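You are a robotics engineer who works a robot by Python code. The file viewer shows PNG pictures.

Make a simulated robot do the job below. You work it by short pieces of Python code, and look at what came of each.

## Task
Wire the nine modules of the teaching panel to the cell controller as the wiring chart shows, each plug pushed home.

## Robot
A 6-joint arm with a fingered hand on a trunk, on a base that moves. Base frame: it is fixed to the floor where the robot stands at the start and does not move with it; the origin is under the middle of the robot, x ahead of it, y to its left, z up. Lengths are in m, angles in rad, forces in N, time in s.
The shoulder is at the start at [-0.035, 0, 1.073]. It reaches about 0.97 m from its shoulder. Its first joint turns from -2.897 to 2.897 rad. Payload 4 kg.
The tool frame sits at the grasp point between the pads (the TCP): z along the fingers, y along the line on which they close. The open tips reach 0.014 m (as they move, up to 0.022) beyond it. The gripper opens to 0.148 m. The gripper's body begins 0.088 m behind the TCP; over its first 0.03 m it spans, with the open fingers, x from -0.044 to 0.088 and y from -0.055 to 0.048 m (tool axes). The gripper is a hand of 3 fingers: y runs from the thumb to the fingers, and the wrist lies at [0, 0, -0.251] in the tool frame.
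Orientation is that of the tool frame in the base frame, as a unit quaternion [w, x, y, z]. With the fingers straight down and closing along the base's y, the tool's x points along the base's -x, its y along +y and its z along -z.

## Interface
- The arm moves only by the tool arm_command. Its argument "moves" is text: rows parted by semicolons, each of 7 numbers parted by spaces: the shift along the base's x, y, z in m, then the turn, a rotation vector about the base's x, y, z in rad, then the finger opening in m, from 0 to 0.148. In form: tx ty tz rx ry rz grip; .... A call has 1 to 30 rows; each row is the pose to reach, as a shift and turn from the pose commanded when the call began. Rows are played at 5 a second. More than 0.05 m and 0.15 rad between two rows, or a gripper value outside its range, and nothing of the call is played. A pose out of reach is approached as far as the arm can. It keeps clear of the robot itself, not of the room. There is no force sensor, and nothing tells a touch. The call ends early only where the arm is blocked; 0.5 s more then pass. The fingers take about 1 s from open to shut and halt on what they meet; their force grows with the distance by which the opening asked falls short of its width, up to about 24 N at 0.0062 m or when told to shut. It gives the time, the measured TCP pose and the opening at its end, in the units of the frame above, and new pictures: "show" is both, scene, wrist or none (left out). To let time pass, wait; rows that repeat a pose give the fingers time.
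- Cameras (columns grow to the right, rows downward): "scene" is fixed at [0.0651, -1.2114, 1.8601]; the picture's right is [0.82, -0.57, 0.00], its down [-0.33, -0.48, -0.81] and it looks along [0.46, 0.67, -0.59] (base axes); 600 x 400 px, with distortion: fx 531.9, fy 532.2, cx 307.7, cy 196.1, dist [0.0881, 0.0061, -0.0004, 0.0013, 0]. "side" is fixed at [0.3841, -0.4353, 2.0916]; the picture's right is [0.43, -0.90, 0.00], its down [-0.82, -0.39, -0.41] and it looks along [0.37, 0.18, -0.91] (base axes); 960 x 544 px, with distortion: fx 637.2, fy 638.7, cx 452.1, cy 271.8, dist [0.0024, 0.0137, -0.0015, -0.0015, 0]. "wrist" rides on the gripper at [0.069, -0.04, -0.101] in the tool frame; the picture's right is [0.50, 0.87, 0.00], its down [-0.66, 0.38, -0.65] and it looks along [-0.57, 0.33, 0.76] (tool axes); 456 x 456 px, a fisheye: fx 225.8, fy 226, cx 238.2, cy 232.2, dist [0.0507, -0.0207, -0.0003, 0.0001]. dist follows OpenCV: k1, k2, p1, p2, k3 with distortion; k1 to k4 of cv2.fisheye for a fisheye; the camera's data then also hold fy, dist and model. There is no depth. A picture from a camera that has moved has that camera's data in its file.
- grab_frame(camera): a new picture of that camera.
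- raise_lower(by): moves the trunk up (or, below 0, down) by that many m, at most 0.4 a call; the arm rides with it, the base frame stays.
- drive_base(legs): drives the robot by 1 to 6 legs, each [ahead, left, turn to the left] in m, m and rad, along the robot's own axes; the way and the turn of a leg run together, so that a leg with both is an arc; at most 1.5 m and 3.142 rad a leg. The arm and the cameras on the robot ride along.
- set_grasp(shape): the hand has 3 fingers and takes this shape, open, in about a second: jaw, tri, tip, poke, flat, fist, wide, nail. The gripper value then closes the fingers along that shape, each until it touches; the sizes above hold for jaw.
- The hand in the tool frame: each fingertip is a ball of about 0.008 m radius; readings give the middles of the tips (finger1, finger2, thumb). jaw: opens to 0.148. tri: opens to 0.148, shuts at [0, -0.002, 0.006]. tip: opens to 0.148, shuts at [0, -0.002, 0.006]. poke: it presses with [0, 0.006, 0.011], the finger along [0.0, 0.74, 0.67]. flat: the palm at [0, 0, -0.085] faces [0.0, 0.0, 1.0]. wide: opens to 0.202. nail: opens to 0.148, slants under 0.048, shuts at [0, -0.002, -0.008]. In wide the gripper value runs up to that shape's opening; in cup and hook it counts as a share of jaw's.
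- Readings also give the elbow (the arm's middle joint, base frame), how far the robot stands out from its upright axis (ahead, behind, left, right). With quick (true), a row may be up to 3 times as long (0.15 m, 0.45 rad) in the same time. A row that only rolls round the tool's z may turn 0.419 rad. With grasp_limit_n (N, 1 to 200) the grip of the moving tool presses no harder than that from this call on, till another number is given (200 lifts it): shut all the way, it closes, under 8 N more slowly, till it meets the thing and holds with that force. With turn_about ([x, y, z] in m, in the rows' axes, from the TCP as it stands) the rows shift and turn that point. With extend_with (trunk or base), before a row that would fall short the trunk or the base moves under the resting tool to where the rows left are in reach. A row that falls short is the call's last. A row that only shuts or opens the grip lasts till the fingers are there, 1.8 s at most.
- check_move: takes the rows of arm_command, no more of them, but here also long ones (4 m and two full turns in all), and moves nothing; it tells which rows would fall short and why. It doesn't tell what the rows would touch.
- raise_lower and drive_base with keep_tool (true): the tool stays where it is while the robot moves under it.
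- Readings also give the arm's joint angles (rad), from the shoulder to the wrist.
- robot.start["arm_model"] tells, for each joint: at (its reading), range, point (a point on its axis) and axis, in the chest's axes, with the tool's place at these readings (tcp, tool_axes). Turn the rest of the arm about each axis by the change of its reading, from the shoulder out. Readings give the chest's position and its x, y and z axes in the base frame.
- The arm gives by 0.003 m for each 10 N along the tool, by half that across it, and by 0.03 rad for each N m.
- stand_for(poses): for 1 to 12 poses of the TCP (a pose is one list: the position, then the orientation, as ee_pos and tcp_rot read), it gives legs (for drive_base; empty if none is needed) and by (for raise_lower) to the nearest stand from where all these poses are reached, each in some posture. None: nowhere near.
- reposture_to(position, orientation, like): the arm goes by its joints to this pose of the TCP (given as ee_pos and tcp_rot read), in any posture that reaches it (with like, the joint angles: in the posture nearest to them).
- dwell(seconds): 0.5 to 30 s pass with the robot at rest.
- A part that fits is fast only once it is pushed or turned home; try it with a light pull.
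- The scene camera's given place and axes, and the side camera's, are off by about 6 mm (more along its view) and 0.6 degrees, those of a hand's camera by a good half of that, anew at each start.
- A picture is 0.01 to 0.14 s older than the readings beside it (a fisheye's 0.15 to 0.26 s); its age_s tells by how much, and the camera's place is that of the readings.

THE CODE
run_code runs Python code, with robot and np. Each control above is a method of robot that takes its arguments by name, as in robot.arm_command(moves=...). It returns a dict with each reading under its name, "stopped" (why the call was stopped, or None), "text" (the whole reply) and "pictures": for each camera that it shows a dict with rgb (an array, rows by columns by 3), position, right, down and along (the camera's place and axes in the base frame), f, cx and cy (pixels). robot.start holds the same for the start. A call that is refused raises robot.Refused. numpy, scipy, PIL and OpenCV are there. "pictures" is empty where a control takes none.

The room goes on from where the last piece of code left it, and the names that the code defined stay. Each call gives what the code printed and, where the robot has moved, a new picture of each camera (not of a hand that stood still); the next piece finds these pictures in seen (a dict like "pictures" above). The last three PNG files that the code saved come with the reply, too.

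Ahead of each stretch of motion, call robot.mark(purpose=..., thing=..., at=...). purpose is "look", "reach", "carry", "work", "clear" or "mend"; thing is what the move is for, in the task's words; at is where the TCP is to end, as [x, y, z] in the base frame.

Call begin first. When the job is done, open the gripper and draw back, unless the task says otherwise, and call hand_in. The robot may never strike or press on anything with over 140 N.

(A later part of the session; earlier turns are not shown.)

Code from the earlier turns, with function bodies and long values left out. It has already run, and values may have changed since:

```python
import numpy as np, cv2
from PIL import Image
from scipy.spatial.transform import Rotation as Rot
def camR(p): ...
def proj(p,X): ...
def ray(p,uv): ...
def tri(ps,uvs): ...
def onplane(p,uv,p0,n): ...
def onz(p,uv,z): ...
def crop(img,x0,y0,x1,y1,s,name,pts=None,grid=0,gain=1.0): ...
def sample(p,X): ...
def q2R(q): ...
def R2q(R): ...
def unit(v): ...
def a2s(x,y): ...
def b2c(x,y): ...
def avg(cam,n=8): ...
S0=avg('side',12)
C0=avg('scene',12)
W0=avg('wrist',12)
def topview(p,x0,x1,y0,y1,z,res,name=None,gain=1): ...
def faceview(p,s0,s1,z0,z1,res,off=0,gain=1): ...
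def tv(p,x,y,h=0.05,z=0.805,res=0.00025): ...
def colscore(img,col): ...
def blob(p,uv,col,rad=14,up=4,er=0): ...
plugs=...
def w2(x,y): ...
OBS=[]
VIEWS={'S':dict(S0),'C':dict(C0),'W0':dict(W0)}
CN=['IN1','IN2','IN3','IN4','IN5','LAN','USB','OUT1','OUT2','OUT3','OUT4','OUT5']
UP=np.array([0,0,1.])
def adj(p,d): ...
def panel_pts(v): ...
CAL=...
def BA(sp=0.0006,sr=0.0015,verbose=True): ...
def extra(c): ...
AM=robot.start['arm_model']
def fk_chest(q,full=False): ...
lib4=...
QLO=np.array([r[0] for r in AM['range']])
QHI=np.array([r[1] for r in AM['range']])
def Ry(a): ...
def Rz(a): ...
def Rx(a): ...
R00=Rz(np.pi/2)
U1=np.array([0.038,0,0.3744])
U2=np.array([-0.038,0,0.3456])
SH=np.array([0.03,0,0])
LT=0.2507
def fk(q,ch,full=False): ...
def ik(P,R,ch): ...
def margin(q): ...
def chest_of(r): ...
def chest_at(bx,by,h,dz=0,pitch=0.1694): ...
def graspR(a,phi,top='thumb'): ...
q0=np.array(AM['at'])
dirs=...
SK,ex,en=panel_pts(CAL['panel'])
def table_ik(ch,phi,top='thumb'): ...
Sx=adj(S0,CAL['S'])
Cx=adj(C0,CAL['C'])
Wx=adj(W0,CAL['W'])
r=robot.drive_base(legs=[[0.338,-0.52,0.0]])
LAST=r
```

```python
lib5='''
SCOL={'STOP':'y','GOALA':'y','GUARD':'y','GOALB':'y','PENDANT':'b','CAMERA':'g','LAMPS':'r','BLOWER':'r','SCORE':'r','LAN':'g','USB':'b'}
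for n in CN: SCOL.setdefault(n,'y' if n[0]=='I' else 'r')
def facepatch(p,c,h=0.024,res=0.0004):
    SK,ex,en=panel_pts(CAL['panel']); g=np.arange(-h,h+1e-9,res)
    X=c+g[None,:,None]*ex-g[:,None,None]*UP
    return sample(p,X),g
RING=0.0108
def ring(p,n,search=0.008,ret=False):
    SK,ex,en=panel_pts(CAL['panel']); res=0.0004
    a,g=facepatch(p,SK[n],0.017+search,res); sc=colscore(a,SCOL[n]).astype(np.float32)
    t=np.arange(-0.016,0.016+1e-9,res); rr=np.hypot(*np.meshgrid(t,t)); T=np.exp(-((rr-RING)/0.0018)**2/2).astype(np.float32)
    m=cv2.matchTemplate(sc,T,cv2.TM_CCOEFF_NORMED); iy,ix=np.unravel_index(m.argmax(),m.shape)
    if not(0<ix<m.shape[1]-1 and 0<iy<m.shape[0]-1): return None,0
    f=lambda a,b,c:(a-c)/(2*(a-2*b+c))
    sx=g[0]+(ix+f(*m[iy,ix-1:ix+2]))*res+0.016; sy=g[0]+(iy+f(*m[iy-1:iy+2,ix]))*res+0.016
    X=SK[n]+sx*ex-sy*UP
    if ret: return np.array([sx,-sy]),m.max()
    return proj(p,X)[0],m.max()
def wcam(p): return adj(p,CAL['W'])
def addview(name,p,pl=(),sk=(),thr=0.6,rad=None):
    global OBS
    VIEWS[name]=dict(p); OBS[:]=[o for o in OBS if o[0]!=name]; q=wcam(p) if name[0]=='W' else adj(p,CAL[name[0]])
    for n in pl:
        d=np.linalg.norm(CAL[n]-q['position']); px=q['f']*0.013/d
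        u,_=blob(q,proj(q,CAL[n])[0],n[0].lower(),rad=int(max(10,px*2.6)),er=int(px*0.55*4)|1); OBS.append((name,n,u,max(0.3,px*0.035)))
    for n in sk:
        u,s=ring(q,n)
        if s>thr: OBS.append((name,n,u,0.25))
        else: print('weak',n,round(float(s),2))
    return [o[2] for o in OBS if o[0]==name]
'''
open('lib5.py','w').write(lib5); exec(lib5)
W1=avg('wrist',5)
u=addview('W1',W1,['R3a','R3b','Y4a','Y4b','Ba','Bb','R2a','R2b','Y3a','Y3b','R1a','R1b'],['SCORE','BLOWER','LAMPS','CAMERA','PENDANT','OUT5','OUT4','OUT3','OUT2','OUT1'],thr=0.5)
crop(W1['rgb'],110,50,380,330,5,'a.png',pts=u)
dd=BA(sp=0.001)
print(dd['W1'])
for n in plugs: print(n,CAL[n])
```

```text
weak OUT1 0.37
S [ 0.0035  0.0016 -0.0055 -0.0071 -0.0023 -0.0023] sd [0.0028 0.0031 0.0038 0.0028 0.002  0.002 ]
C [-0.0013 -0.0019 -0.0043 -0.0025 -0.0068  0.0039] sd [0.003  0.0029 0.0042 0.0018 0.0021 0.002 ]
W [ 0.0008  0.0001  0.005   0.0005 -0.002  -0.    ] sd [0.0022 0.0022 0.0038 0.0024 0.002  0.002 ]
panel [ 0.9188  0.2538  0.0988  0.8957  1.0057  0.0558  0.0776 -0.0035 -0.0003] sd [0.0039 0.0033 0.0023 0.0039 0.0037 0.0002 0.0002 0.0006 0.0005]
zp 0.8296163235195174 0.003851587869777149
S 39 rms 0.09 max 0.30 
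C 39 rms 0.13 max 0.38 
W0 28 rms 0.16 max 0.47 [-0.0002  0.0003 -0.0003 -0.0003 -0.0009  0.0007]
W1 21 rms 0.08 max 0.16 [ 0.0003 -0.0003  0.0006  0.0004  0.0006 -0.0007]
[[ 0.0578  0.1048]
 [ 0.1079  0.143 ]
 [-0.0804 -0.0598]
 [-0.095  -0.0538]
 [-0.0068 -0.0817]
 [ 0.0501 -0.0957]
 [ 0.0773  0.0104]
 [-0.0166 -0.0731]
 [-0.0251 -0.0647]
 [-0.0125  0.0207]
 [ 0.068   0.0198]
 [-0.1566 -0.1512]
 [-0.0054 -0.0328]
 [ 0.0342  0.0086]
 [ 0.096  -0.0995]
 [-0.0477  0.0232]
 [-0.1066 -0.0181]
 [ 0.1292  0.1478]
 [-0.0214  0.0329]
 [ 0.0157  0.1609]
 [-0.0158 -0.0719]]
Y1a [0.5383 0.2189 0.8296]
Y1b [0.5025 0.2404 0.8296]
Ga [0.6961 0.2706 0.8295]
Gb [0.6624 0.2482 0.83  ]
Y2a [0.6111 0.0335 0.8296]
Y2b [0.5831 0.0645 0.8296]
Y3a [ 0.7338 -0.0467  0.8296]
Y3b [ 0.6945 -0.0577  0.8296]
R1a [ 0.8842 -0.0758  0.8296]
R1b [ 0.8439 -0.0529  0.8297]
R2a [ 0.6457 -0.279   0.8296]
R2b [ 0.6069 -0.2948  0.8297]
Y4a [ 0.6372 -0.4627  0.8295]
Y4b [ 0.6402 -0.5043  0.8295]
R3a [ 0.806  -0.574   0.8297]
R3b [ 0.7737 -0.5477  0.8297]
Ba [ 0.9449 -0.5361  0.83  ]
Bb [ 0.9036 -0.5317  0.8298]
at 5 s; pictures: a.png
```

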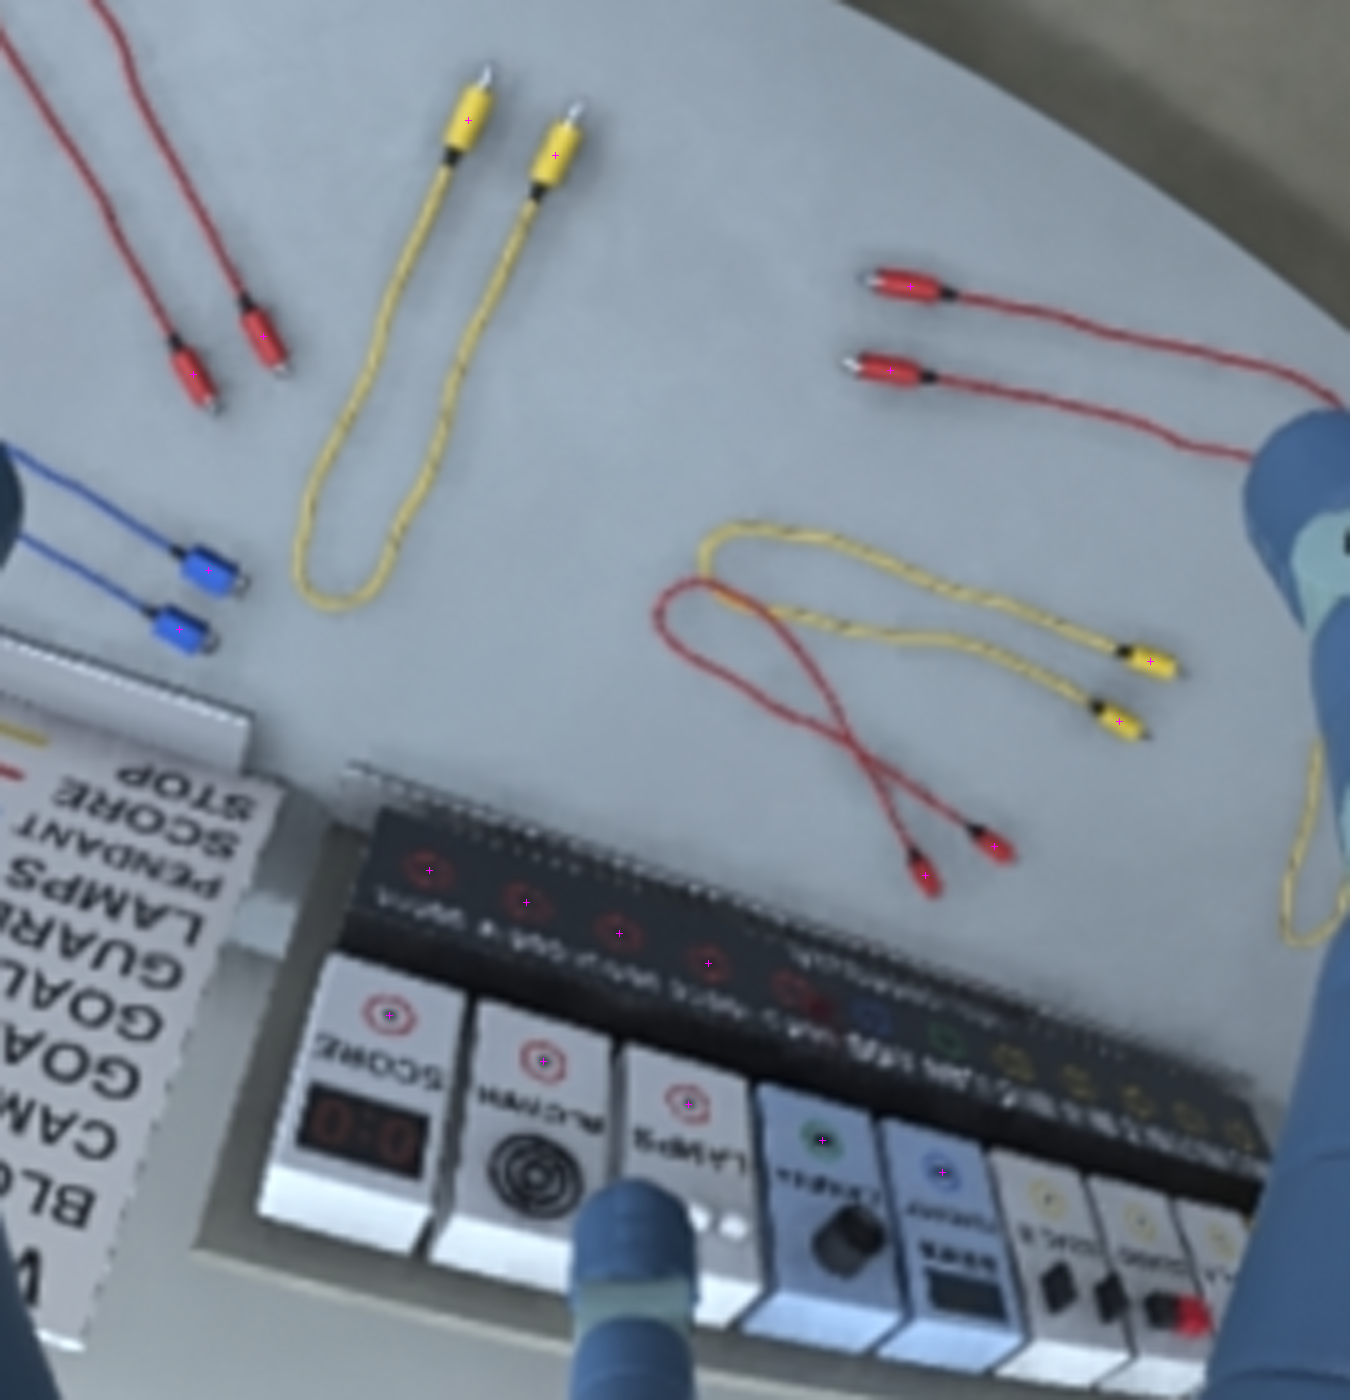

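```python
lib6='''
ST={}
def setcmd(r): ST['P']=np.array(r['ee_pos'],float); ST['R']=q2R(r['tcp_rot']); ST['g']=r['finger_gap']; ST['r']=r
def qnow(): return np.array(ST['r']['joint angles'],float)
def chnow(): return chest_of(ST['r'])
def rang(A,B): return np.linalg.norm(Rot.from_matrix(A@B.T).as_rotvec())
def slerp(A,B,t): return Rot.from_rotvec(t*Rot.from_matrix(B@A.T).as_rotvec()).as_matrix()@A
def line(A,B,n=40):
    return [(A[0]+(B[0]-A[0])*t,slerp(A[1],B[1],t),A[2]+(B[2]-A[2])*t) for t in np.linspace(0,1,n)]
def cur(): return (ST['P'].copy(),ST['R'].copy(),ST['g'])
def pick_ik(P,R,ch,qref=None,branch=None):
    s=ik(P,R,ch)
    if not s: return None
    if branch: return s[0] if branch>0 else s[1]
    return min(s,key=lambda q:np.abs(q-qref).sum())
def jline(qa,qb,ga,gb,ch,n=80,Pa=None,Pb=None,bump=None):
    out=[]
    for t in np.linspace(0,1,n):
        q=qa+(qb-qa)*t; P,R=fk(q,ch); out.append([P,R,ga+(gb-ga)*t])
    return out
def smooth(path,k=12):
    P=np.array([p[0] for p in path]); Q=Rot.from_matrix([p[1] for p in path]).as_quat(); g=np.array([p[2] for p in path])
    for i in range(1,len(Q)):
        if Q[i]@Q[i-1]<0: Q[i]*=-1
    X=np.c_[P,Q,g]
    for it in range(k): X[1:-1]=(X[:-2]+2*X[1:-1]+X[2:])/4
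    return [(x[:3],Rot.from_quat(x[3:7]).as_matrix(),x[7]) for x in X]
def dense(path,dp=0.004,dr=0.013):
    s=[0]
    for a,b in zip(path[:-1],path[1:]): s.append(s[-1]+max(np.linalg.norm(b[0]-a[0])/dp,rang(a[1],b[1])/dr,1e-6))
    s=np.array(s); return [at(path,s,u) for u in np.linspace(0,s[-1],max(int(s[-1])+1,3))]
def at(path,s,u):
    i=int(np.clip(np.searchsorted(s,u)-1,0,len(path)-2)); t=(u-s[i])/(s[i+1]-s[i]); a,b=path[i],path[i+1]
    return (a[0]+(b[0]-a[0])*t,slerp(a[1],b[1],t),a[2]+(b[2]-a[2])*t)
def resample(path,vp=0.04,vr=0.135,ease=True):
    s=[0]
    for a,b in zip(path[:-1],path[1:]): s.append(s[-1]+max(np.linalg.norm(b[0]-a[0])/vp,rang(a[1],b[1])/vr,1e-6))
    s=np.array(s); L=s[-1]; n=max(1,int(np.ceil(L)))
    while True:
        w=np.ones(n)
        if ease and n>=3: w=np.minimum(1,np.minimum((np.arange(n)+1)/2.5,(n-np.arange(n))/3.0))
        if w.sum()>=L-1e-9: break
        n+=1
    return [at(path,s,u) for u in np.cumsum(w)/w.sum()*L]
def rowtxt(rows):
    return '; '.join(' '.join('%.5f'%v for v in (*(P-ST['P']),*Rot.from_matrix(R@ST['R'].T).as_rotvec(),min(max(g,0),0.148))) for P,R,g in rows)
LOG=[]
def play(rows,quiet=False,**kw):
    for i in range(0,len(rows),30):
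        part=rows[i:i+30]; r=robot.arm_command(moves=rowtxt(part),**kw)
        ST['P'],ST['R'],ST['g']=part[-1][0].copy(),part[-1][1].copy(),part[-1][2]; ST['r']=r
        dP=np.array(r['ee_pos'])-ST['P']; dR=Rot.from_matrix(q2R(r['tcp_rot'])@ST['R'].T).as_rotvec()
        LOG.append((ST['P'].copy(),ST['R'].copy(),ST['g'],{k:v for k,v in r.items() if k!='pictures'}))
        if not quiet: print('t',r['time'],'pos',r['ee_pos'],'err mm',np.round(dP*1000,1),'mrad',np.round(dR*1000,1),'gap',r['finger_gap'],'q',r['joint angles'],'chest z',r['chest position'][2])
        if r['stopped'] or np.linalg.norm(dP)>0.012:
            print('STOPPED',r['text']); raise RuntimeError('stopped')
    return r
def follow(rows,ch=None,q=None):
    ch=ch or chnow(); q=qnow() if q is None else q; Q=[]
    for P,R,g in rows:
        q2=pick_ik(P,R,ch,q)
        if q2 is None: print('out of reach at',P); return None
        q=q2; Q.append(q)
    return np.array(Q)
def handpts(g):
    r=g/2+0.008; L=[]
    for a in (30,150,270):
        u=np.array([np.cos(np.radians(a)),np.sin(np.radians(a)),0]); Z=np.array([0,0,1.])
        L+=[(u*r+Z*0.01,0.008),(u*(r*0.6+0.026)-Z*0.035,0.011),(u*0.036-Z*0.09,0.017)]
    L+=[(np.array([0,0,-0.115]),0.048),(np.array([0,0,-0.175]),0.055),(np.array([0,0,-0.251]),0.065),(np.array([0.072,-0.042,-0.108]),0.022)]
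    return np.array([l[0] for l in L]),np.array([l[1] for l in L])
def clear(rows):
    SK,ex,en=panel_pts(CAL['panel']); zt=CAL['zp']-0.0068; o=SK['IN1']; out=[]
    for P,R,g in rows:
        X,rad=handpts(g); X=P+X@R.T; d=-(X-o)@en; s=(X-o)@ex
        dz=np.maximum(X[:,2]-1.14,0); ds=np.maximum(np.maximum(-0.06-s,s-0.68),0)
        pan=np.sqrt(np.maximum(d,0)**2+dz**2+ds**2)-rad
        cha=np.sqrt(np.maximum(d+0.035,0)**2+np.maximum(X[:,2]-1.22,0)**2+np.maximum(np.maximum(0.70-s,s-1.06),0)**2)-rad
        out.append([(X[:,2]-rad-zt).min(),pan.min(),cha.min(),(s+0.42-rad).min()])
    return np.array(out)
def report(rows):
    Q=follow(rows); c=clear(rows)
    print('rows',len(rows),'clear table/panel/chart/wall',np.round(c.min(0),3))
    if Q is not None: print(' margin %.2f'%min(margin(q) for q in Q),'max dq',np.round(np.abs(np.diff(np.vstack([qnow(),Q]),axis=0)).max(0),2),'end q',np.round(Q[-1],2))
    return Q
def plugdir(p,n,X=None,z=None):
    X=CAL[n] if X is None else X; z=X[2]
    a=topview(p,X[0]-0.03,X[0]+0.03,X[1]-0.03,X[1]+0.03,z,0.0004)
    return a
'''
open('lib6.py','w').write(lib6); exec(lib6)
setcmd(LAST)
Sx=adj(S0,CAL['S']); Cx=adj(C0,CAL['C'])
def axis_from(p,n,hint):
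    q=p; d=np.linalg.norm(CAL[n]-q['position']); px=q['f']*0.013/d
    u,pts=blob(q,proj(q,CAL[n])[0],n[0].lower(),rad=int(max(10,px*2.6)),er=int(px*0.55*4)|1)
    X=onz(q,pts,CAL['zp'])[:,:2]; w,v=np.linalg.eigh(np.cov(X.T)); a=v[:,1]*np.sign(v[:,1]@np.array(hint))
    return a,np.sqrt(12*w)
for n in ['R3a','R3b','Y4a','Y4b','R1a','R1b']:
    for p in (Sx,wcam(W1)):
        a,sz=axis_from(p,n,dirs[n]); print(n,np.degrees(np.arctan2(a[1],a[0])).round(1),sz)
PHI=np.radians(33)
a=np.array([np.cos(np.radians(49)),np.sin(np.radians(49)),0]); Rg=graspR(a,PHI)
Pp=CAL['R3b']-a*0.03+UP*0.05
ch=chnow(); q1=pick_ik(Pp,Rg,ch,branch=1); print(q1)
path=jline(pick_ik(ST['P'],ST['R'],ch,qnow()),q1,0.148,0.03,ch)
rows=resample(path); report(rows)
for r_ in rows: print(r_[0])
print(robot.check_move(moves=rowtxt(rows))['text'])
```

```text
R3a 50.5 [0.0124 0.0275]
R3a 50.2 [0.0127 0.0266]
R3b 51.1 [0.0122 0.0278]
R3b 51.5 [0.0123 0.0276]
Y4a -175.3 [0.013  0.0287]
Y4a -176.9 [0.0131 0.0275]
Y4b -177.3 [0.0126 0.0285]
Y4b -175.8 [0.0127 0.0278]
R1a 60.2 [0.0116 0.0288]
R1a 60.0 [0.0114 0.0301]
R1b 81.2 [0.012  0.0284]
R1b 80.2 [0.0121 0.0283]
[0.5473 0.511  0.     2.2714 1.6139 1.0595 0.2596]
rows 30 clear table/panel/chart/wall [0.034 0.184 0.203 0.956]
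 margin 0.29 max dq [0.04 0.03 0.   0.04 0.08 0.03 0.06] end q [0.55 0.51 0.   2.27 1.61 1.06 0.26]
[ 0.6613 -0.4049  1.2611]
[ 0.6638 -0.3993  1.2413]
[ 0.6666 -0.3934  1.2185]
[ 0.6692 -0.3887  1.1977]
[ 0.672  -0.3848  1.1786]
[ 0.6749 -0.3818  1.1611]
[ 0.6783 -0.3796  1.145 ]
[ 0.682  -0.3782  1.13  ]
[ 0.6863 -0.3777  1.1161]
[ 0.691  -0.3781  1.103 ]
[ 0.6962 -0.3795  1.0906]
[ 0.7018 -0.3818  1.0787]
[ 0.7077 -0.3851  1.0672]
[ 0.7139 -0.3894  1.056 ]
[ 0.7203 -0.3949  1.0451]
[ 0.7267 -0.4015  1.0342]
[ 0.7331 -0.4091  1.0234]
[ 0.7392 -0.4179  1.0124]
[ 0.745  -0.4278  1.0014]
[ 0.7503 -0.4387  0.9902]
[ 0.755  -0.4506  0.9788]
[ 0.7589 -0.4634  0.9672]
[ 0.7619 -0.4771  0.9554]
[ 0.7638 -0.4915  0.9433]
[ 0.7646 -0.5065  0.931 ]
[ 0.764  -0.5221  0.9184]
[ 0.7622 -0.538   0.9057]
[ 0.7588 -0.5541  0.8927]
[ 0.7557 -0.565   0.8841]
[ 0.754  -0.5704  0.8797]
would fall short: row 25 (row 25: joint 6 at its end (1 is at the shoulder); short by 0.007 m and 1.92 rad; another posture of the arm reaches the last pose; with extend_with the robot looks for a place from which the rows are in reach)
fingertips at the last pose, as now bent (base frame): [[0.797, -0.629, 0.842], [0.69, -0.536, 0.842], [0.787, -0.531, 0.945]]
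at 5 s; pictures: scene, wrist, side
```

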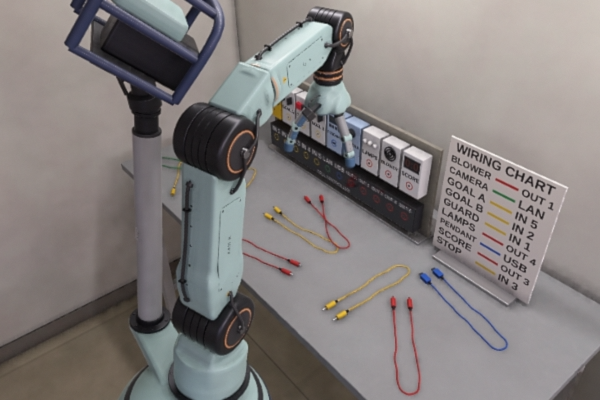

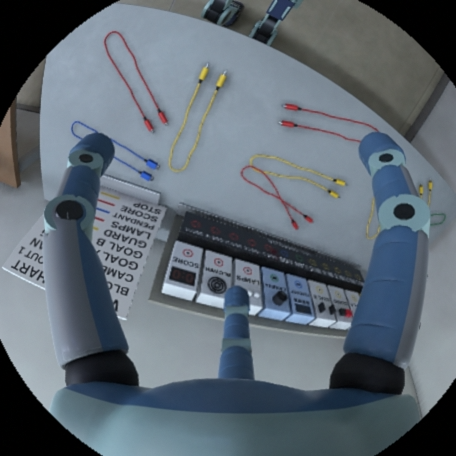

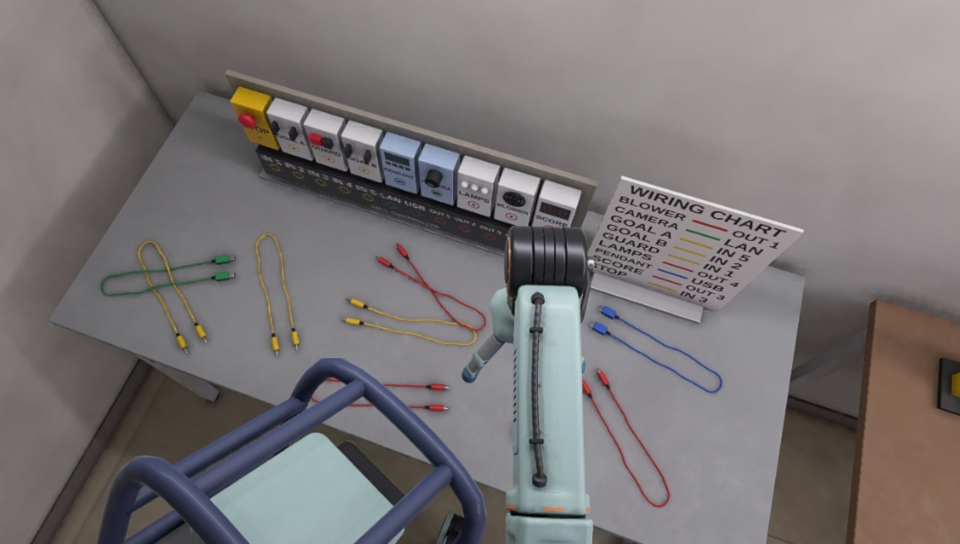

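```python
def rowtxt(rows):
    out=[]; pv=np.zeros(3)
    for P,R,g in rows:
        v=Rot.from_matrix(R@ST['R'].T).as_rotvec(); n=np.linalg.norm(v)
        if n>1e-6:
            v2=v*(1-2*np.pi/n)
            if np.linalg.norm(v2-pv)<np.linalg.norm(v-pv): v=v2
        pv=v; out.append(' '.join('%.5f'%x for x in (*(P-ST['P']),*v,min(max(g,0),0.148))))
    return '; '.join(out)
a=np.array([np.cos(np.radians(51)),np.sin(np.radians(51)),0]); Rg=graspR(a,PHI)
print(ik(Pp,graspR(a,PHI,'f1'),ch))
Pp=CAL['R3b']-a*0.03+UP*0.05
q1=pick_ik(Pp,Rg,ch,branch=1)
path=jline(pick_ik(ST['P'],ST['R'],ch,qnow()),q1,0.148,0.03,ch)
rows=resample(path,vr=0.14); report(rows)
c=robot.check_move(moves=rowtxt(rows[:30])); print(c)
```

```text
[array([ 0.5502,  0.5184,  0.    ,  2.2481,  1.57  ,  1.068 , -1.8198]), array([ 0.5502,  0.5184,  0.    ,  2.2481, -1.5716, -1.068 ,  1.3218])]
rows 29 clear table/panel/chart/wall [0.034 0.184 0.2   0.959]
 margin 0.32 max dq [0.05 0.03 0.   0.04 0.08 0.03 0.07] end q [0.55 0.52 0.   2.24 1.57 1.07 0.28]
{'stopped': None, 'text': 'every row is in reach\nfingertips at the last pose, as now bent (base frame): [[0.8, -0.628, 0.842], [0.69, -0.539, 0.842], [0.787, -0.531, 0.945]]', 'every row is in reach': '', 'fingertips at the last pose, as now bent (base frame)': [[0.8, -0.628, 0.842], [0.69, -0.539, 0.842], [0.787, -0.531, 0.945]], 'pictures': {}}
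at 5 s; pictures: scene, wrist, side
```

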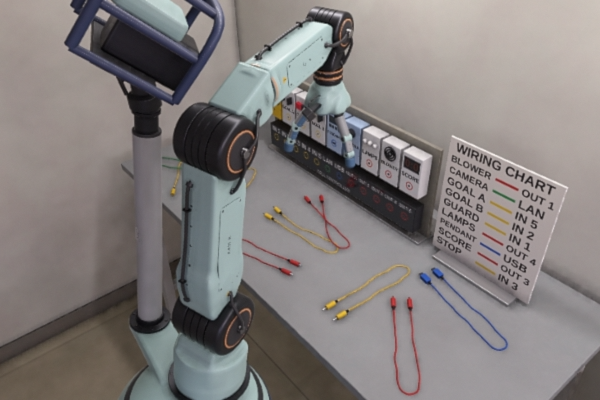

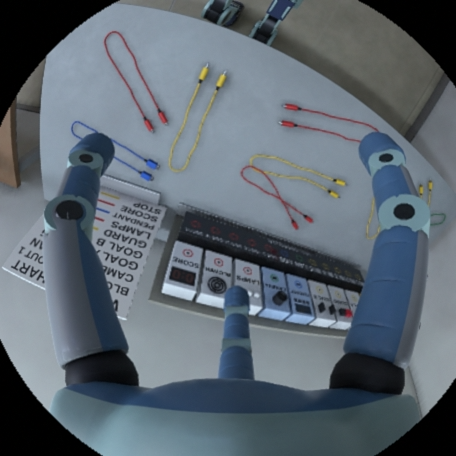

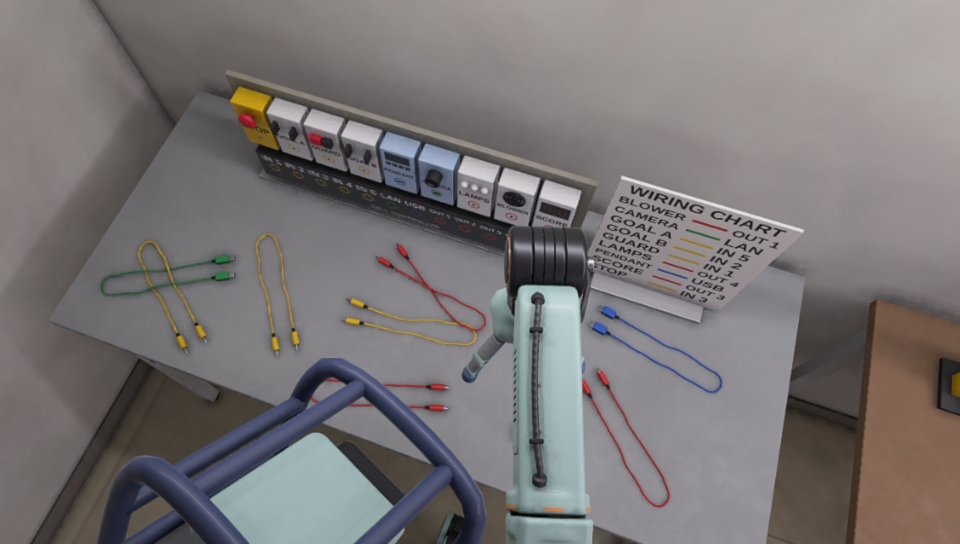

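```python
n=len(rows); rows=[(P,R,0.148+(0.03-0.148)*min(1,(i+1)/(0.7*n))) for i,(P,R,g) in enumerate(rows)]
robot.mark(purpose='reach',thing='red lead plug',at=list(map(float,rows[-1][0])))
r=play(rows); print(r['text'])
W2=avg('wrist',4); crop(W2['rgb'],100,60,380,340,4,'a.png',grid=20,pts=proj(wcam(W2),[CAL['R3a'],CAL['R3b']]+[np.array(r['ee_pos'])+q2R(r['tcp_rot'])@np.array(f) for f in r['fingertips']]));
```

```text
t 11.5 pos [0.7548, -0.5694, 0.8794] err mm [ 0.   1.6 -0.3] mrad [-1.2  2.5  1.8] gap 0.0305 q [0.55, 0.518, 0.0, 2.248, 1.569, 1.066, 0.276] chest z 1.0772
time: 11.5
ee_pos: [0.7548, -0.5694, 0.8794]
tcp_rot: [-0.449, 0.829, -0.293, 0.158]
finger_gap: 0.0305
shape: jaw
fingertips: [[0.0204, 0.0122, 0.0062], [-0.0182, 0.0111, 0.006], [-0.0002, -0.023, 0.0055]]
joint angles: [0.55, 0.518, 0.0, 2.248, 1.569, 1.066, 0.276]
elbow: [0.5406, -0.6472, 1.3458]
joints allow a turn about the tool's z of: [2.618, -3.142]
trunk travel left (down, up): [-0.225, 0.092]
robot x, y, heading: [0.3369, -0.5321, -0.009]
stands out: [0.447, 0.302, 0.356, 0.266]
chest position: [0.274, -0.5328, 1.0772]
chest axes: [[0.9857, -0.006, -0.1686], [0.0061, 1.0, 0.0], [0.1686, -0.001, 0.9857]]
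at 12 s; pictures: scene, wrist, side, a.png
```

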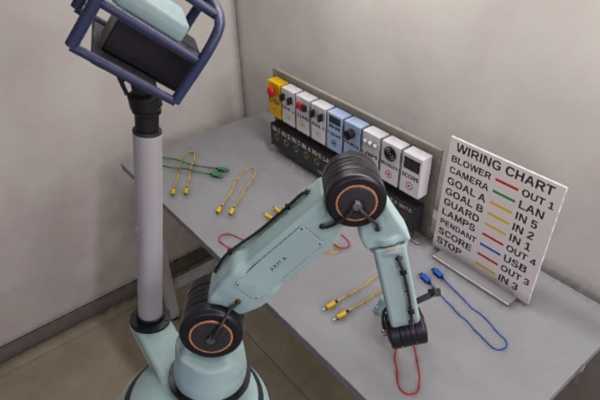

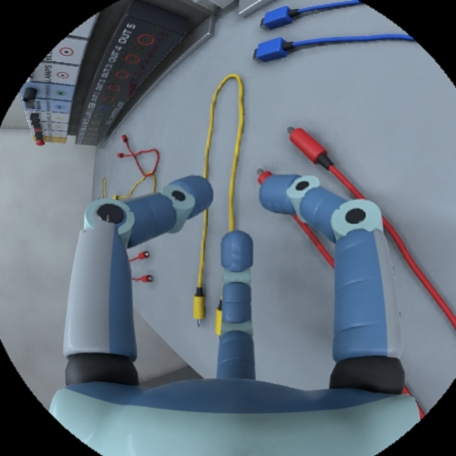

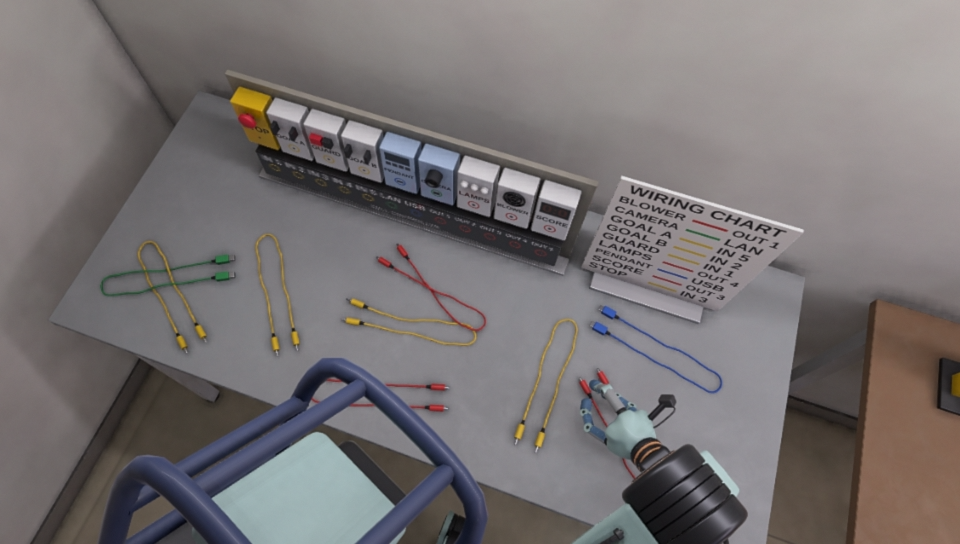

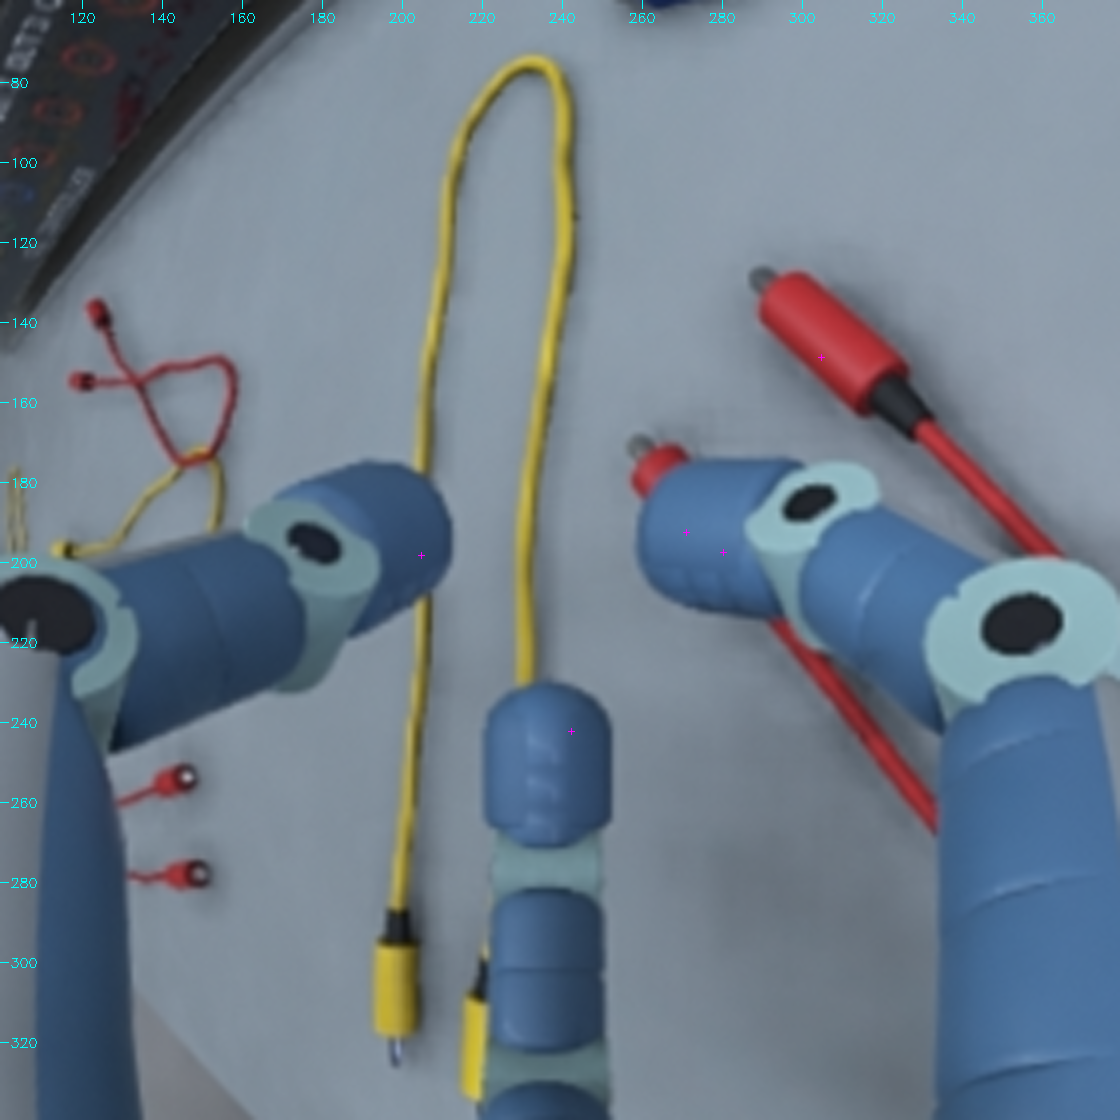

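```python
def toolcam(p,r):
    q=wcam(p); P=np.array(r['ee_pos']); R=q2R(r['tcp_rot']); o=dict(q)
    o['position']=R.T@(q['position']-P)
    for k in ('right','down','along'): o[k]=R.T@q[k]
    return o
tc0=toolcam(W0,robot.start); print(tc0['position'],tc0['right'],tc0['down'],tc0['along'])
def tcn(p,r):
    P=np.array(r['ee_pos']); R=q2R(r['tcp_rot']); return R.T@(p['position']-P),R.T@camR(p)
print(*tcn(W0,robot.start)); print(*tcn(W1,LAST)); print(*tcn(W2,r))
u=addview('W2',W2,['R3a','Y4a','Ba','Bb'],['OUT5','OUT4','OUT3','SCORE','BLOWER'],thr=0.5)
crop(W2['rgb'],30,0,330,330,4,'a.png',pts=u)
dd=BA(sp=0.001); print(dd['W2'])
tc=toolcam(W0,robot.start)
for nm,ang,uvs in (('f1',30,[(355,215.3),(302,185),(404,211),(385.5,158)]),('th',270,[(109,213),(178,195),(69.5,209),(86,157.5)])):
    u=np.array([np.cos(np.radians(ang)),np.sin(np.radians(ang)),0]); n=np.cross(UP,u); n*=np.sign(n@tc['position'])
    for off in (0.008,0.010):
        X=onplane(tc,uvs,n*off,n); print(nm,off,np.c_[X@u,X[:,2]].round(4).tolist())
```

```text
[ 0.0663 -0.038  -0.0972] [0.4988 0.8667 0.002 ] [-0.6555  0.3787 -0.6534] [-0.567   0.3246  0.757 ]
[ 0.0688 -0.0403 -0.101 ] [[ 0.4999 -0.6552 -0.5663]
 [ 0.8661  0.3786  0.3266]
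 [ 0.0004 -0.6537  0.7567]]
[ 0.0687 -0.0383 -0.1009] [[ 0.5012 -0.6544 -0.5661]
 [ 0.8653  0.3783  0.3288]
 [-0.001  -0.6547  0.7559]]
[ 0.0674 -0.0417 -0.1009] [[ 0.5007 -0.6549 -0.5661]
 [ 0.8656  0.3802  0.3258]
 [ 0.0018 -0.6531  0.7572]]
weak OUT5 0.0
weak OUT4 0.0
weak OUT3 0.0
weak SCORE 0.0
weak BLOWER 0.0
S [ 0.0033  0.0002 -0.004  -0.0072 -0.0025 -0.0031] sd [0.0026 0.0029 0.0037 0.0023 0.0018 0.0019]
C [ 0.0006 -0.003  -0.0037 -0.0035 -0.0075  0.0042] sd [0.0027 0.0027 0.004  0.0016 0.0018 0.0019]
W [ 0.0005  0.001   0.0074  0.0016 -0.0004 -0.0015] sd [0.0015 0.0014 0.0032 0.002  0.0018 0.002 ]
panel [ 0.9207  0.2559  0.0997  0.8932  1.0034  0.0558  0.0777 -0.0035 -0.0003] sd [0.0017 0.0025 0.0022 0.0034 0.0032 0.0001 0.0002 0.0006 0.0005]
zp 0.8275721328232795 0.0032571738524341245
S 39 rms 0.10 max 0.31 
C 39 rms 0.15 max 0.44 
W0 28 rms 0.16 max 0.52 [-0.0001  0.0002 -0.0006 -0.0004 -0.0008  0.0018]
W1 21 rms 0.09 max 0.23 [ 0.0002 -0.0002  0.001   0.0002  0.0001  0.0003]
W2 4 rms 0.39 max 0.67 [-0.      0.0002  0.      0.0004  0.0007 -0.0029]
[[ 0.2694  0.5731]
 [ 0.6699 -0.0196]
 [-0.461  -0.1064]
 [-0.2603 -0.2716]]
f1 0.008 [[0.0506, -0.0384], [0.0379, -0.0071], [0.0659, -0.0457], [0.0769, -0.0141]]
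f1 0.01 [[0.0501, -0.0405], [0.0378, -0.0103], [0.0648, -0.0475], [0.0755, -0.017]]
th 0.008 [[0.0548, -0.0401], [0.0349, -0.0137], [0.0672, -0.0458], [0.0789, -0.0158]]
th 0.01 [[0.0542, -0.0421], [0.0349, -0.0166], [0.0662, -0.0476], [0.0774, -0.0187]]
at 12 s; pictures: a.png
```

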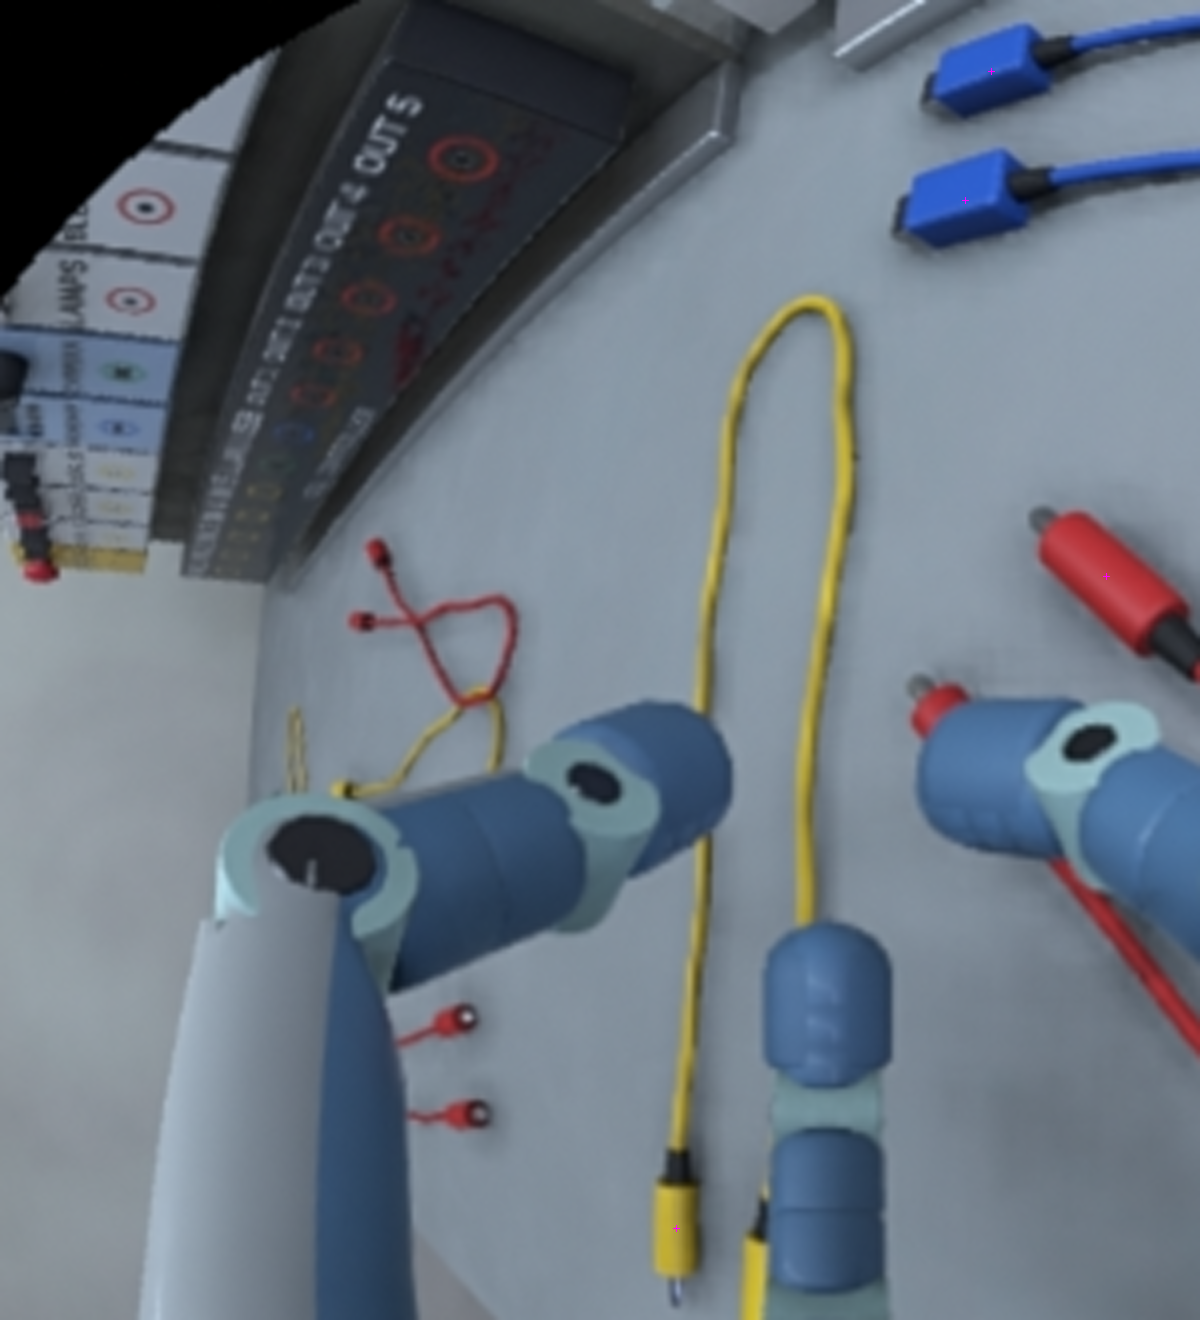

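```python
SK,ex,en=panel_pts(CAL['panel'])
for n in ['OUT5','OUT4','OUT3','OUT2','BLOWER','LAMPS']:
    print(n,ring(wcam(W2),n,search=0.02,ret=True),ring(wcam(W1),n,search=0.02,ret=True), proj(wcam(W2),SK[n]))
print({k:v for k,v in W2.items() if k!='rgb'})
print({k:v for k,v in seen['wrist'].items() if k!='rgb'})
for i in range(3):
    g=robot.grab_frame(camera='wrist'); print(g['pictures']['wrist']['position'],g['pictures']['wrist']['along'],g['text'],g['taken'])
```

```text
OUT5 (array([0.0052, 0.0001]), np.float32(0.9015485)) (array([0.0007, 0.0003]), np.float32(0.6387578)) [[143.9252  41.4357]]
OUT4 (array([0.0068, 0.0006]), np.float32(0.81301963)) (array([0.0002, 0.0005]), np.float32(0.646203)) [[130.6685  60.8006]]
OUT3 (array([0.0089, 0.0011]), np.float32(0.78896046)) (array([ 0.0002, -0.0001]), np.float32(0.6475649)) [[120.6771  76.8245]]
OUT2 (array([0.0112, 0.0009]), np.float32(0.6832403)) (array([0.0001, 0.0009]), np.float32(0.5340026)) [[112.9852  90.1372]]
BLOWER (array([ 0.0089, -0.0019]), np.float32(0.871235)) (array([0.0004, 0.0007]), np.float32(0.7888403)) [[64.3004 54.3877]]
LAMPS (array([ 0.0124, -0.002 ]), np.float32(0.77417034)) (array([0.0004, 0.0012]), np.float32(0.740435)) [[60.7452 77.99  ]]
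{'position': array([ 0.7686, -0.6598,  0.9694]), 'right': array([ 0.0929, -0.6809, -0.7264]), 'down': array([-0.9835, -0.1762,  0.0395]), 'along': array([-0.1549,  0.7107, -0.6862]), 'f': 225.8, 'cx': 238.2, 'cy': 232.2, 'fy': 226.0, 'dist': array([ 0.0507, -0.0207, -0.0003,  0.0001]), 'model': 'fisheye', 'age_s': 0.239}
{'position': array([ 0.7686, -0.6598,  0.9694]), 'right': array([ 0.0929, -0.6809, -0.7264]), 'down': array([-0.9835, -0.1762,  0.0395]), 'along': array([-0.1549,  0.7107, -0.6862]), 'f': 225.8, 'cx': 238.2, 'cy': 232.2, 'fy': 226.0, 'dist': array([ 0.0507, -0.0207, -0.0003,  0.0001]), 'model': 'fisheye', 'age_s': 0.239}
[ 0.7686 -0.6598  0.9694] [-0.1549  0.7107 -0.6862] taken 
[ 0.7686 -0.6598  0.9694] [-0.1549  0.7107 -0.6862] taken 
[ 0.7686 -0.6598  0.9694] [-0.1549  0.7107 -0.6862] taken
at 12 s; pictures: none, as the robot has not moved
```

```python
for n in ['OUT5','OUT4','OUT3','BLOWER','LAMPS']:
    u,s=ring(wcam(W2),n,search=0.02); OBS.append(('W2',n,u,0.3))
dd=BA(sp=0.001); print(dd['W2'])
tl=np.radians(40.83)
CAMT=np.array([0.0693,-0.04,-0.101]); _r=np.array([0.5,0.8660254,0]); _a=np.array([-0.8660254*np.sin(tl),0.5*np.sin(tl),np.cos(tl)]); CAMR=np.array([_r,np.cross(_a,_r),_a]).T
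def tcam(p,d=None):
    o=dict(p); o['position']=CAMT; o['right'],o['down'],o['along']=CAMR.T
    return adj(o,CAL['W'] if d is None else d)
def sphere_outline(c,X,rad,n=40):
    v=X-c['position']; d=np.linalg.norm(v); v/=d; e1=unit(np.cross(v,[0.3,0.5,0.8])); e2=np.cross(v,e1); t=np.linspace(0,2*np.pi,n,endpoint=False)
    return proj(c,X-v*rad*rad/d+rad*np.sqrt(1-(rad/d)**2)*(np.cos(t)[:,None]*e1+np.sin(t)[:,None]*e2))
def dots(a,x0,y0,s,pts,col=(255,0,255)):
    for q in pts: cv2.circle(a,(int(round((q[0]-x0+.5)*s-.5)),int(round((q[1]-y0+.5)*s-.5))),1,col,-1)
tiles=[]
for W,rr in ((W0,robot.start),(W2,r)):
    row=[]
    for f in rr['fingertips']:
        c=tcam(W); u=proj(c,np.array(f))[0]; x0,y0=int(u[0])-32,int(u[1])-32
        a_=crop(W['rgb'],x0,y0,x0+64,y0+64,8,None,grid=10); dots(a_,x0,y0,8,sphere_outline(c,np.array(f),0.008)); dots(a_,x0,y0,8,sphere_outline(tcam(W,np.zeros(6)),np.array(f),0.008),(255,255,0)); row.append(a_)
    tiles.append(np.hstack(row))
Image.fromarray(np.vstack(tiles)).save('a.png')
```

```text
S [ 0.0044  0.0002 -0.004  -0.0068 -0.003  -0.0022] sd [0.0026 0.0028 0.0037 0.0022 0.0018 0.0019]
C [ 0.0004 -0.0022 -0.0026 -0.0026 -0.0071  0.0045] sd [0.0027 0.0026 0.004  0.0015 0.0017 0.0018]
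W [ 0.      0.0008  0.0072 -0.0002 -0.     -0.0016] sd [0.0015 0.0013 0.0031 0.0018 0.0017 0.002 ]
panel [ 0.9213  0.2555  0.0988  0.8943  1.0039  0.0558  0.0777 -0.0037  0.0001] sd [0.0016 0.0025 0.0022 0.0033 0.0032 0.0001 0.0002 0.0005 0.0003]
zp 0.8283135421797262 0.003223280700549579
S 39 rms 0.10 max 0.31 
C 39 rms 0.14 max 0.44 
W0 28 rms 0.17 max 0.59 [-0.      0.0003 -0.0006  0.     -0.0015  0.002 ]
W1 21 rms 0.11 max 0.26 [ 0.0001 -0.0004  0.0009  0.0005 -0.0002  0.001 ]
W2 9 rms 0.33 max 0.63 [-0.0001  0.0002  0.0001 -0.0006  0.0017 -0.0108]
[[ 0.5235  0.5464]
 [-0.0218 -0.5768]
 [-0.075  -0.4942]
 [ 0.039  -0.63  ]
 [ 0.021   0.0136]
 [ 0.0869  0.1412]
 [ 0.1689  0.3321]
 [-0.107   0.1189]
 [-0.1605  0.3619]]
at 12 s; pictures: a.png
```

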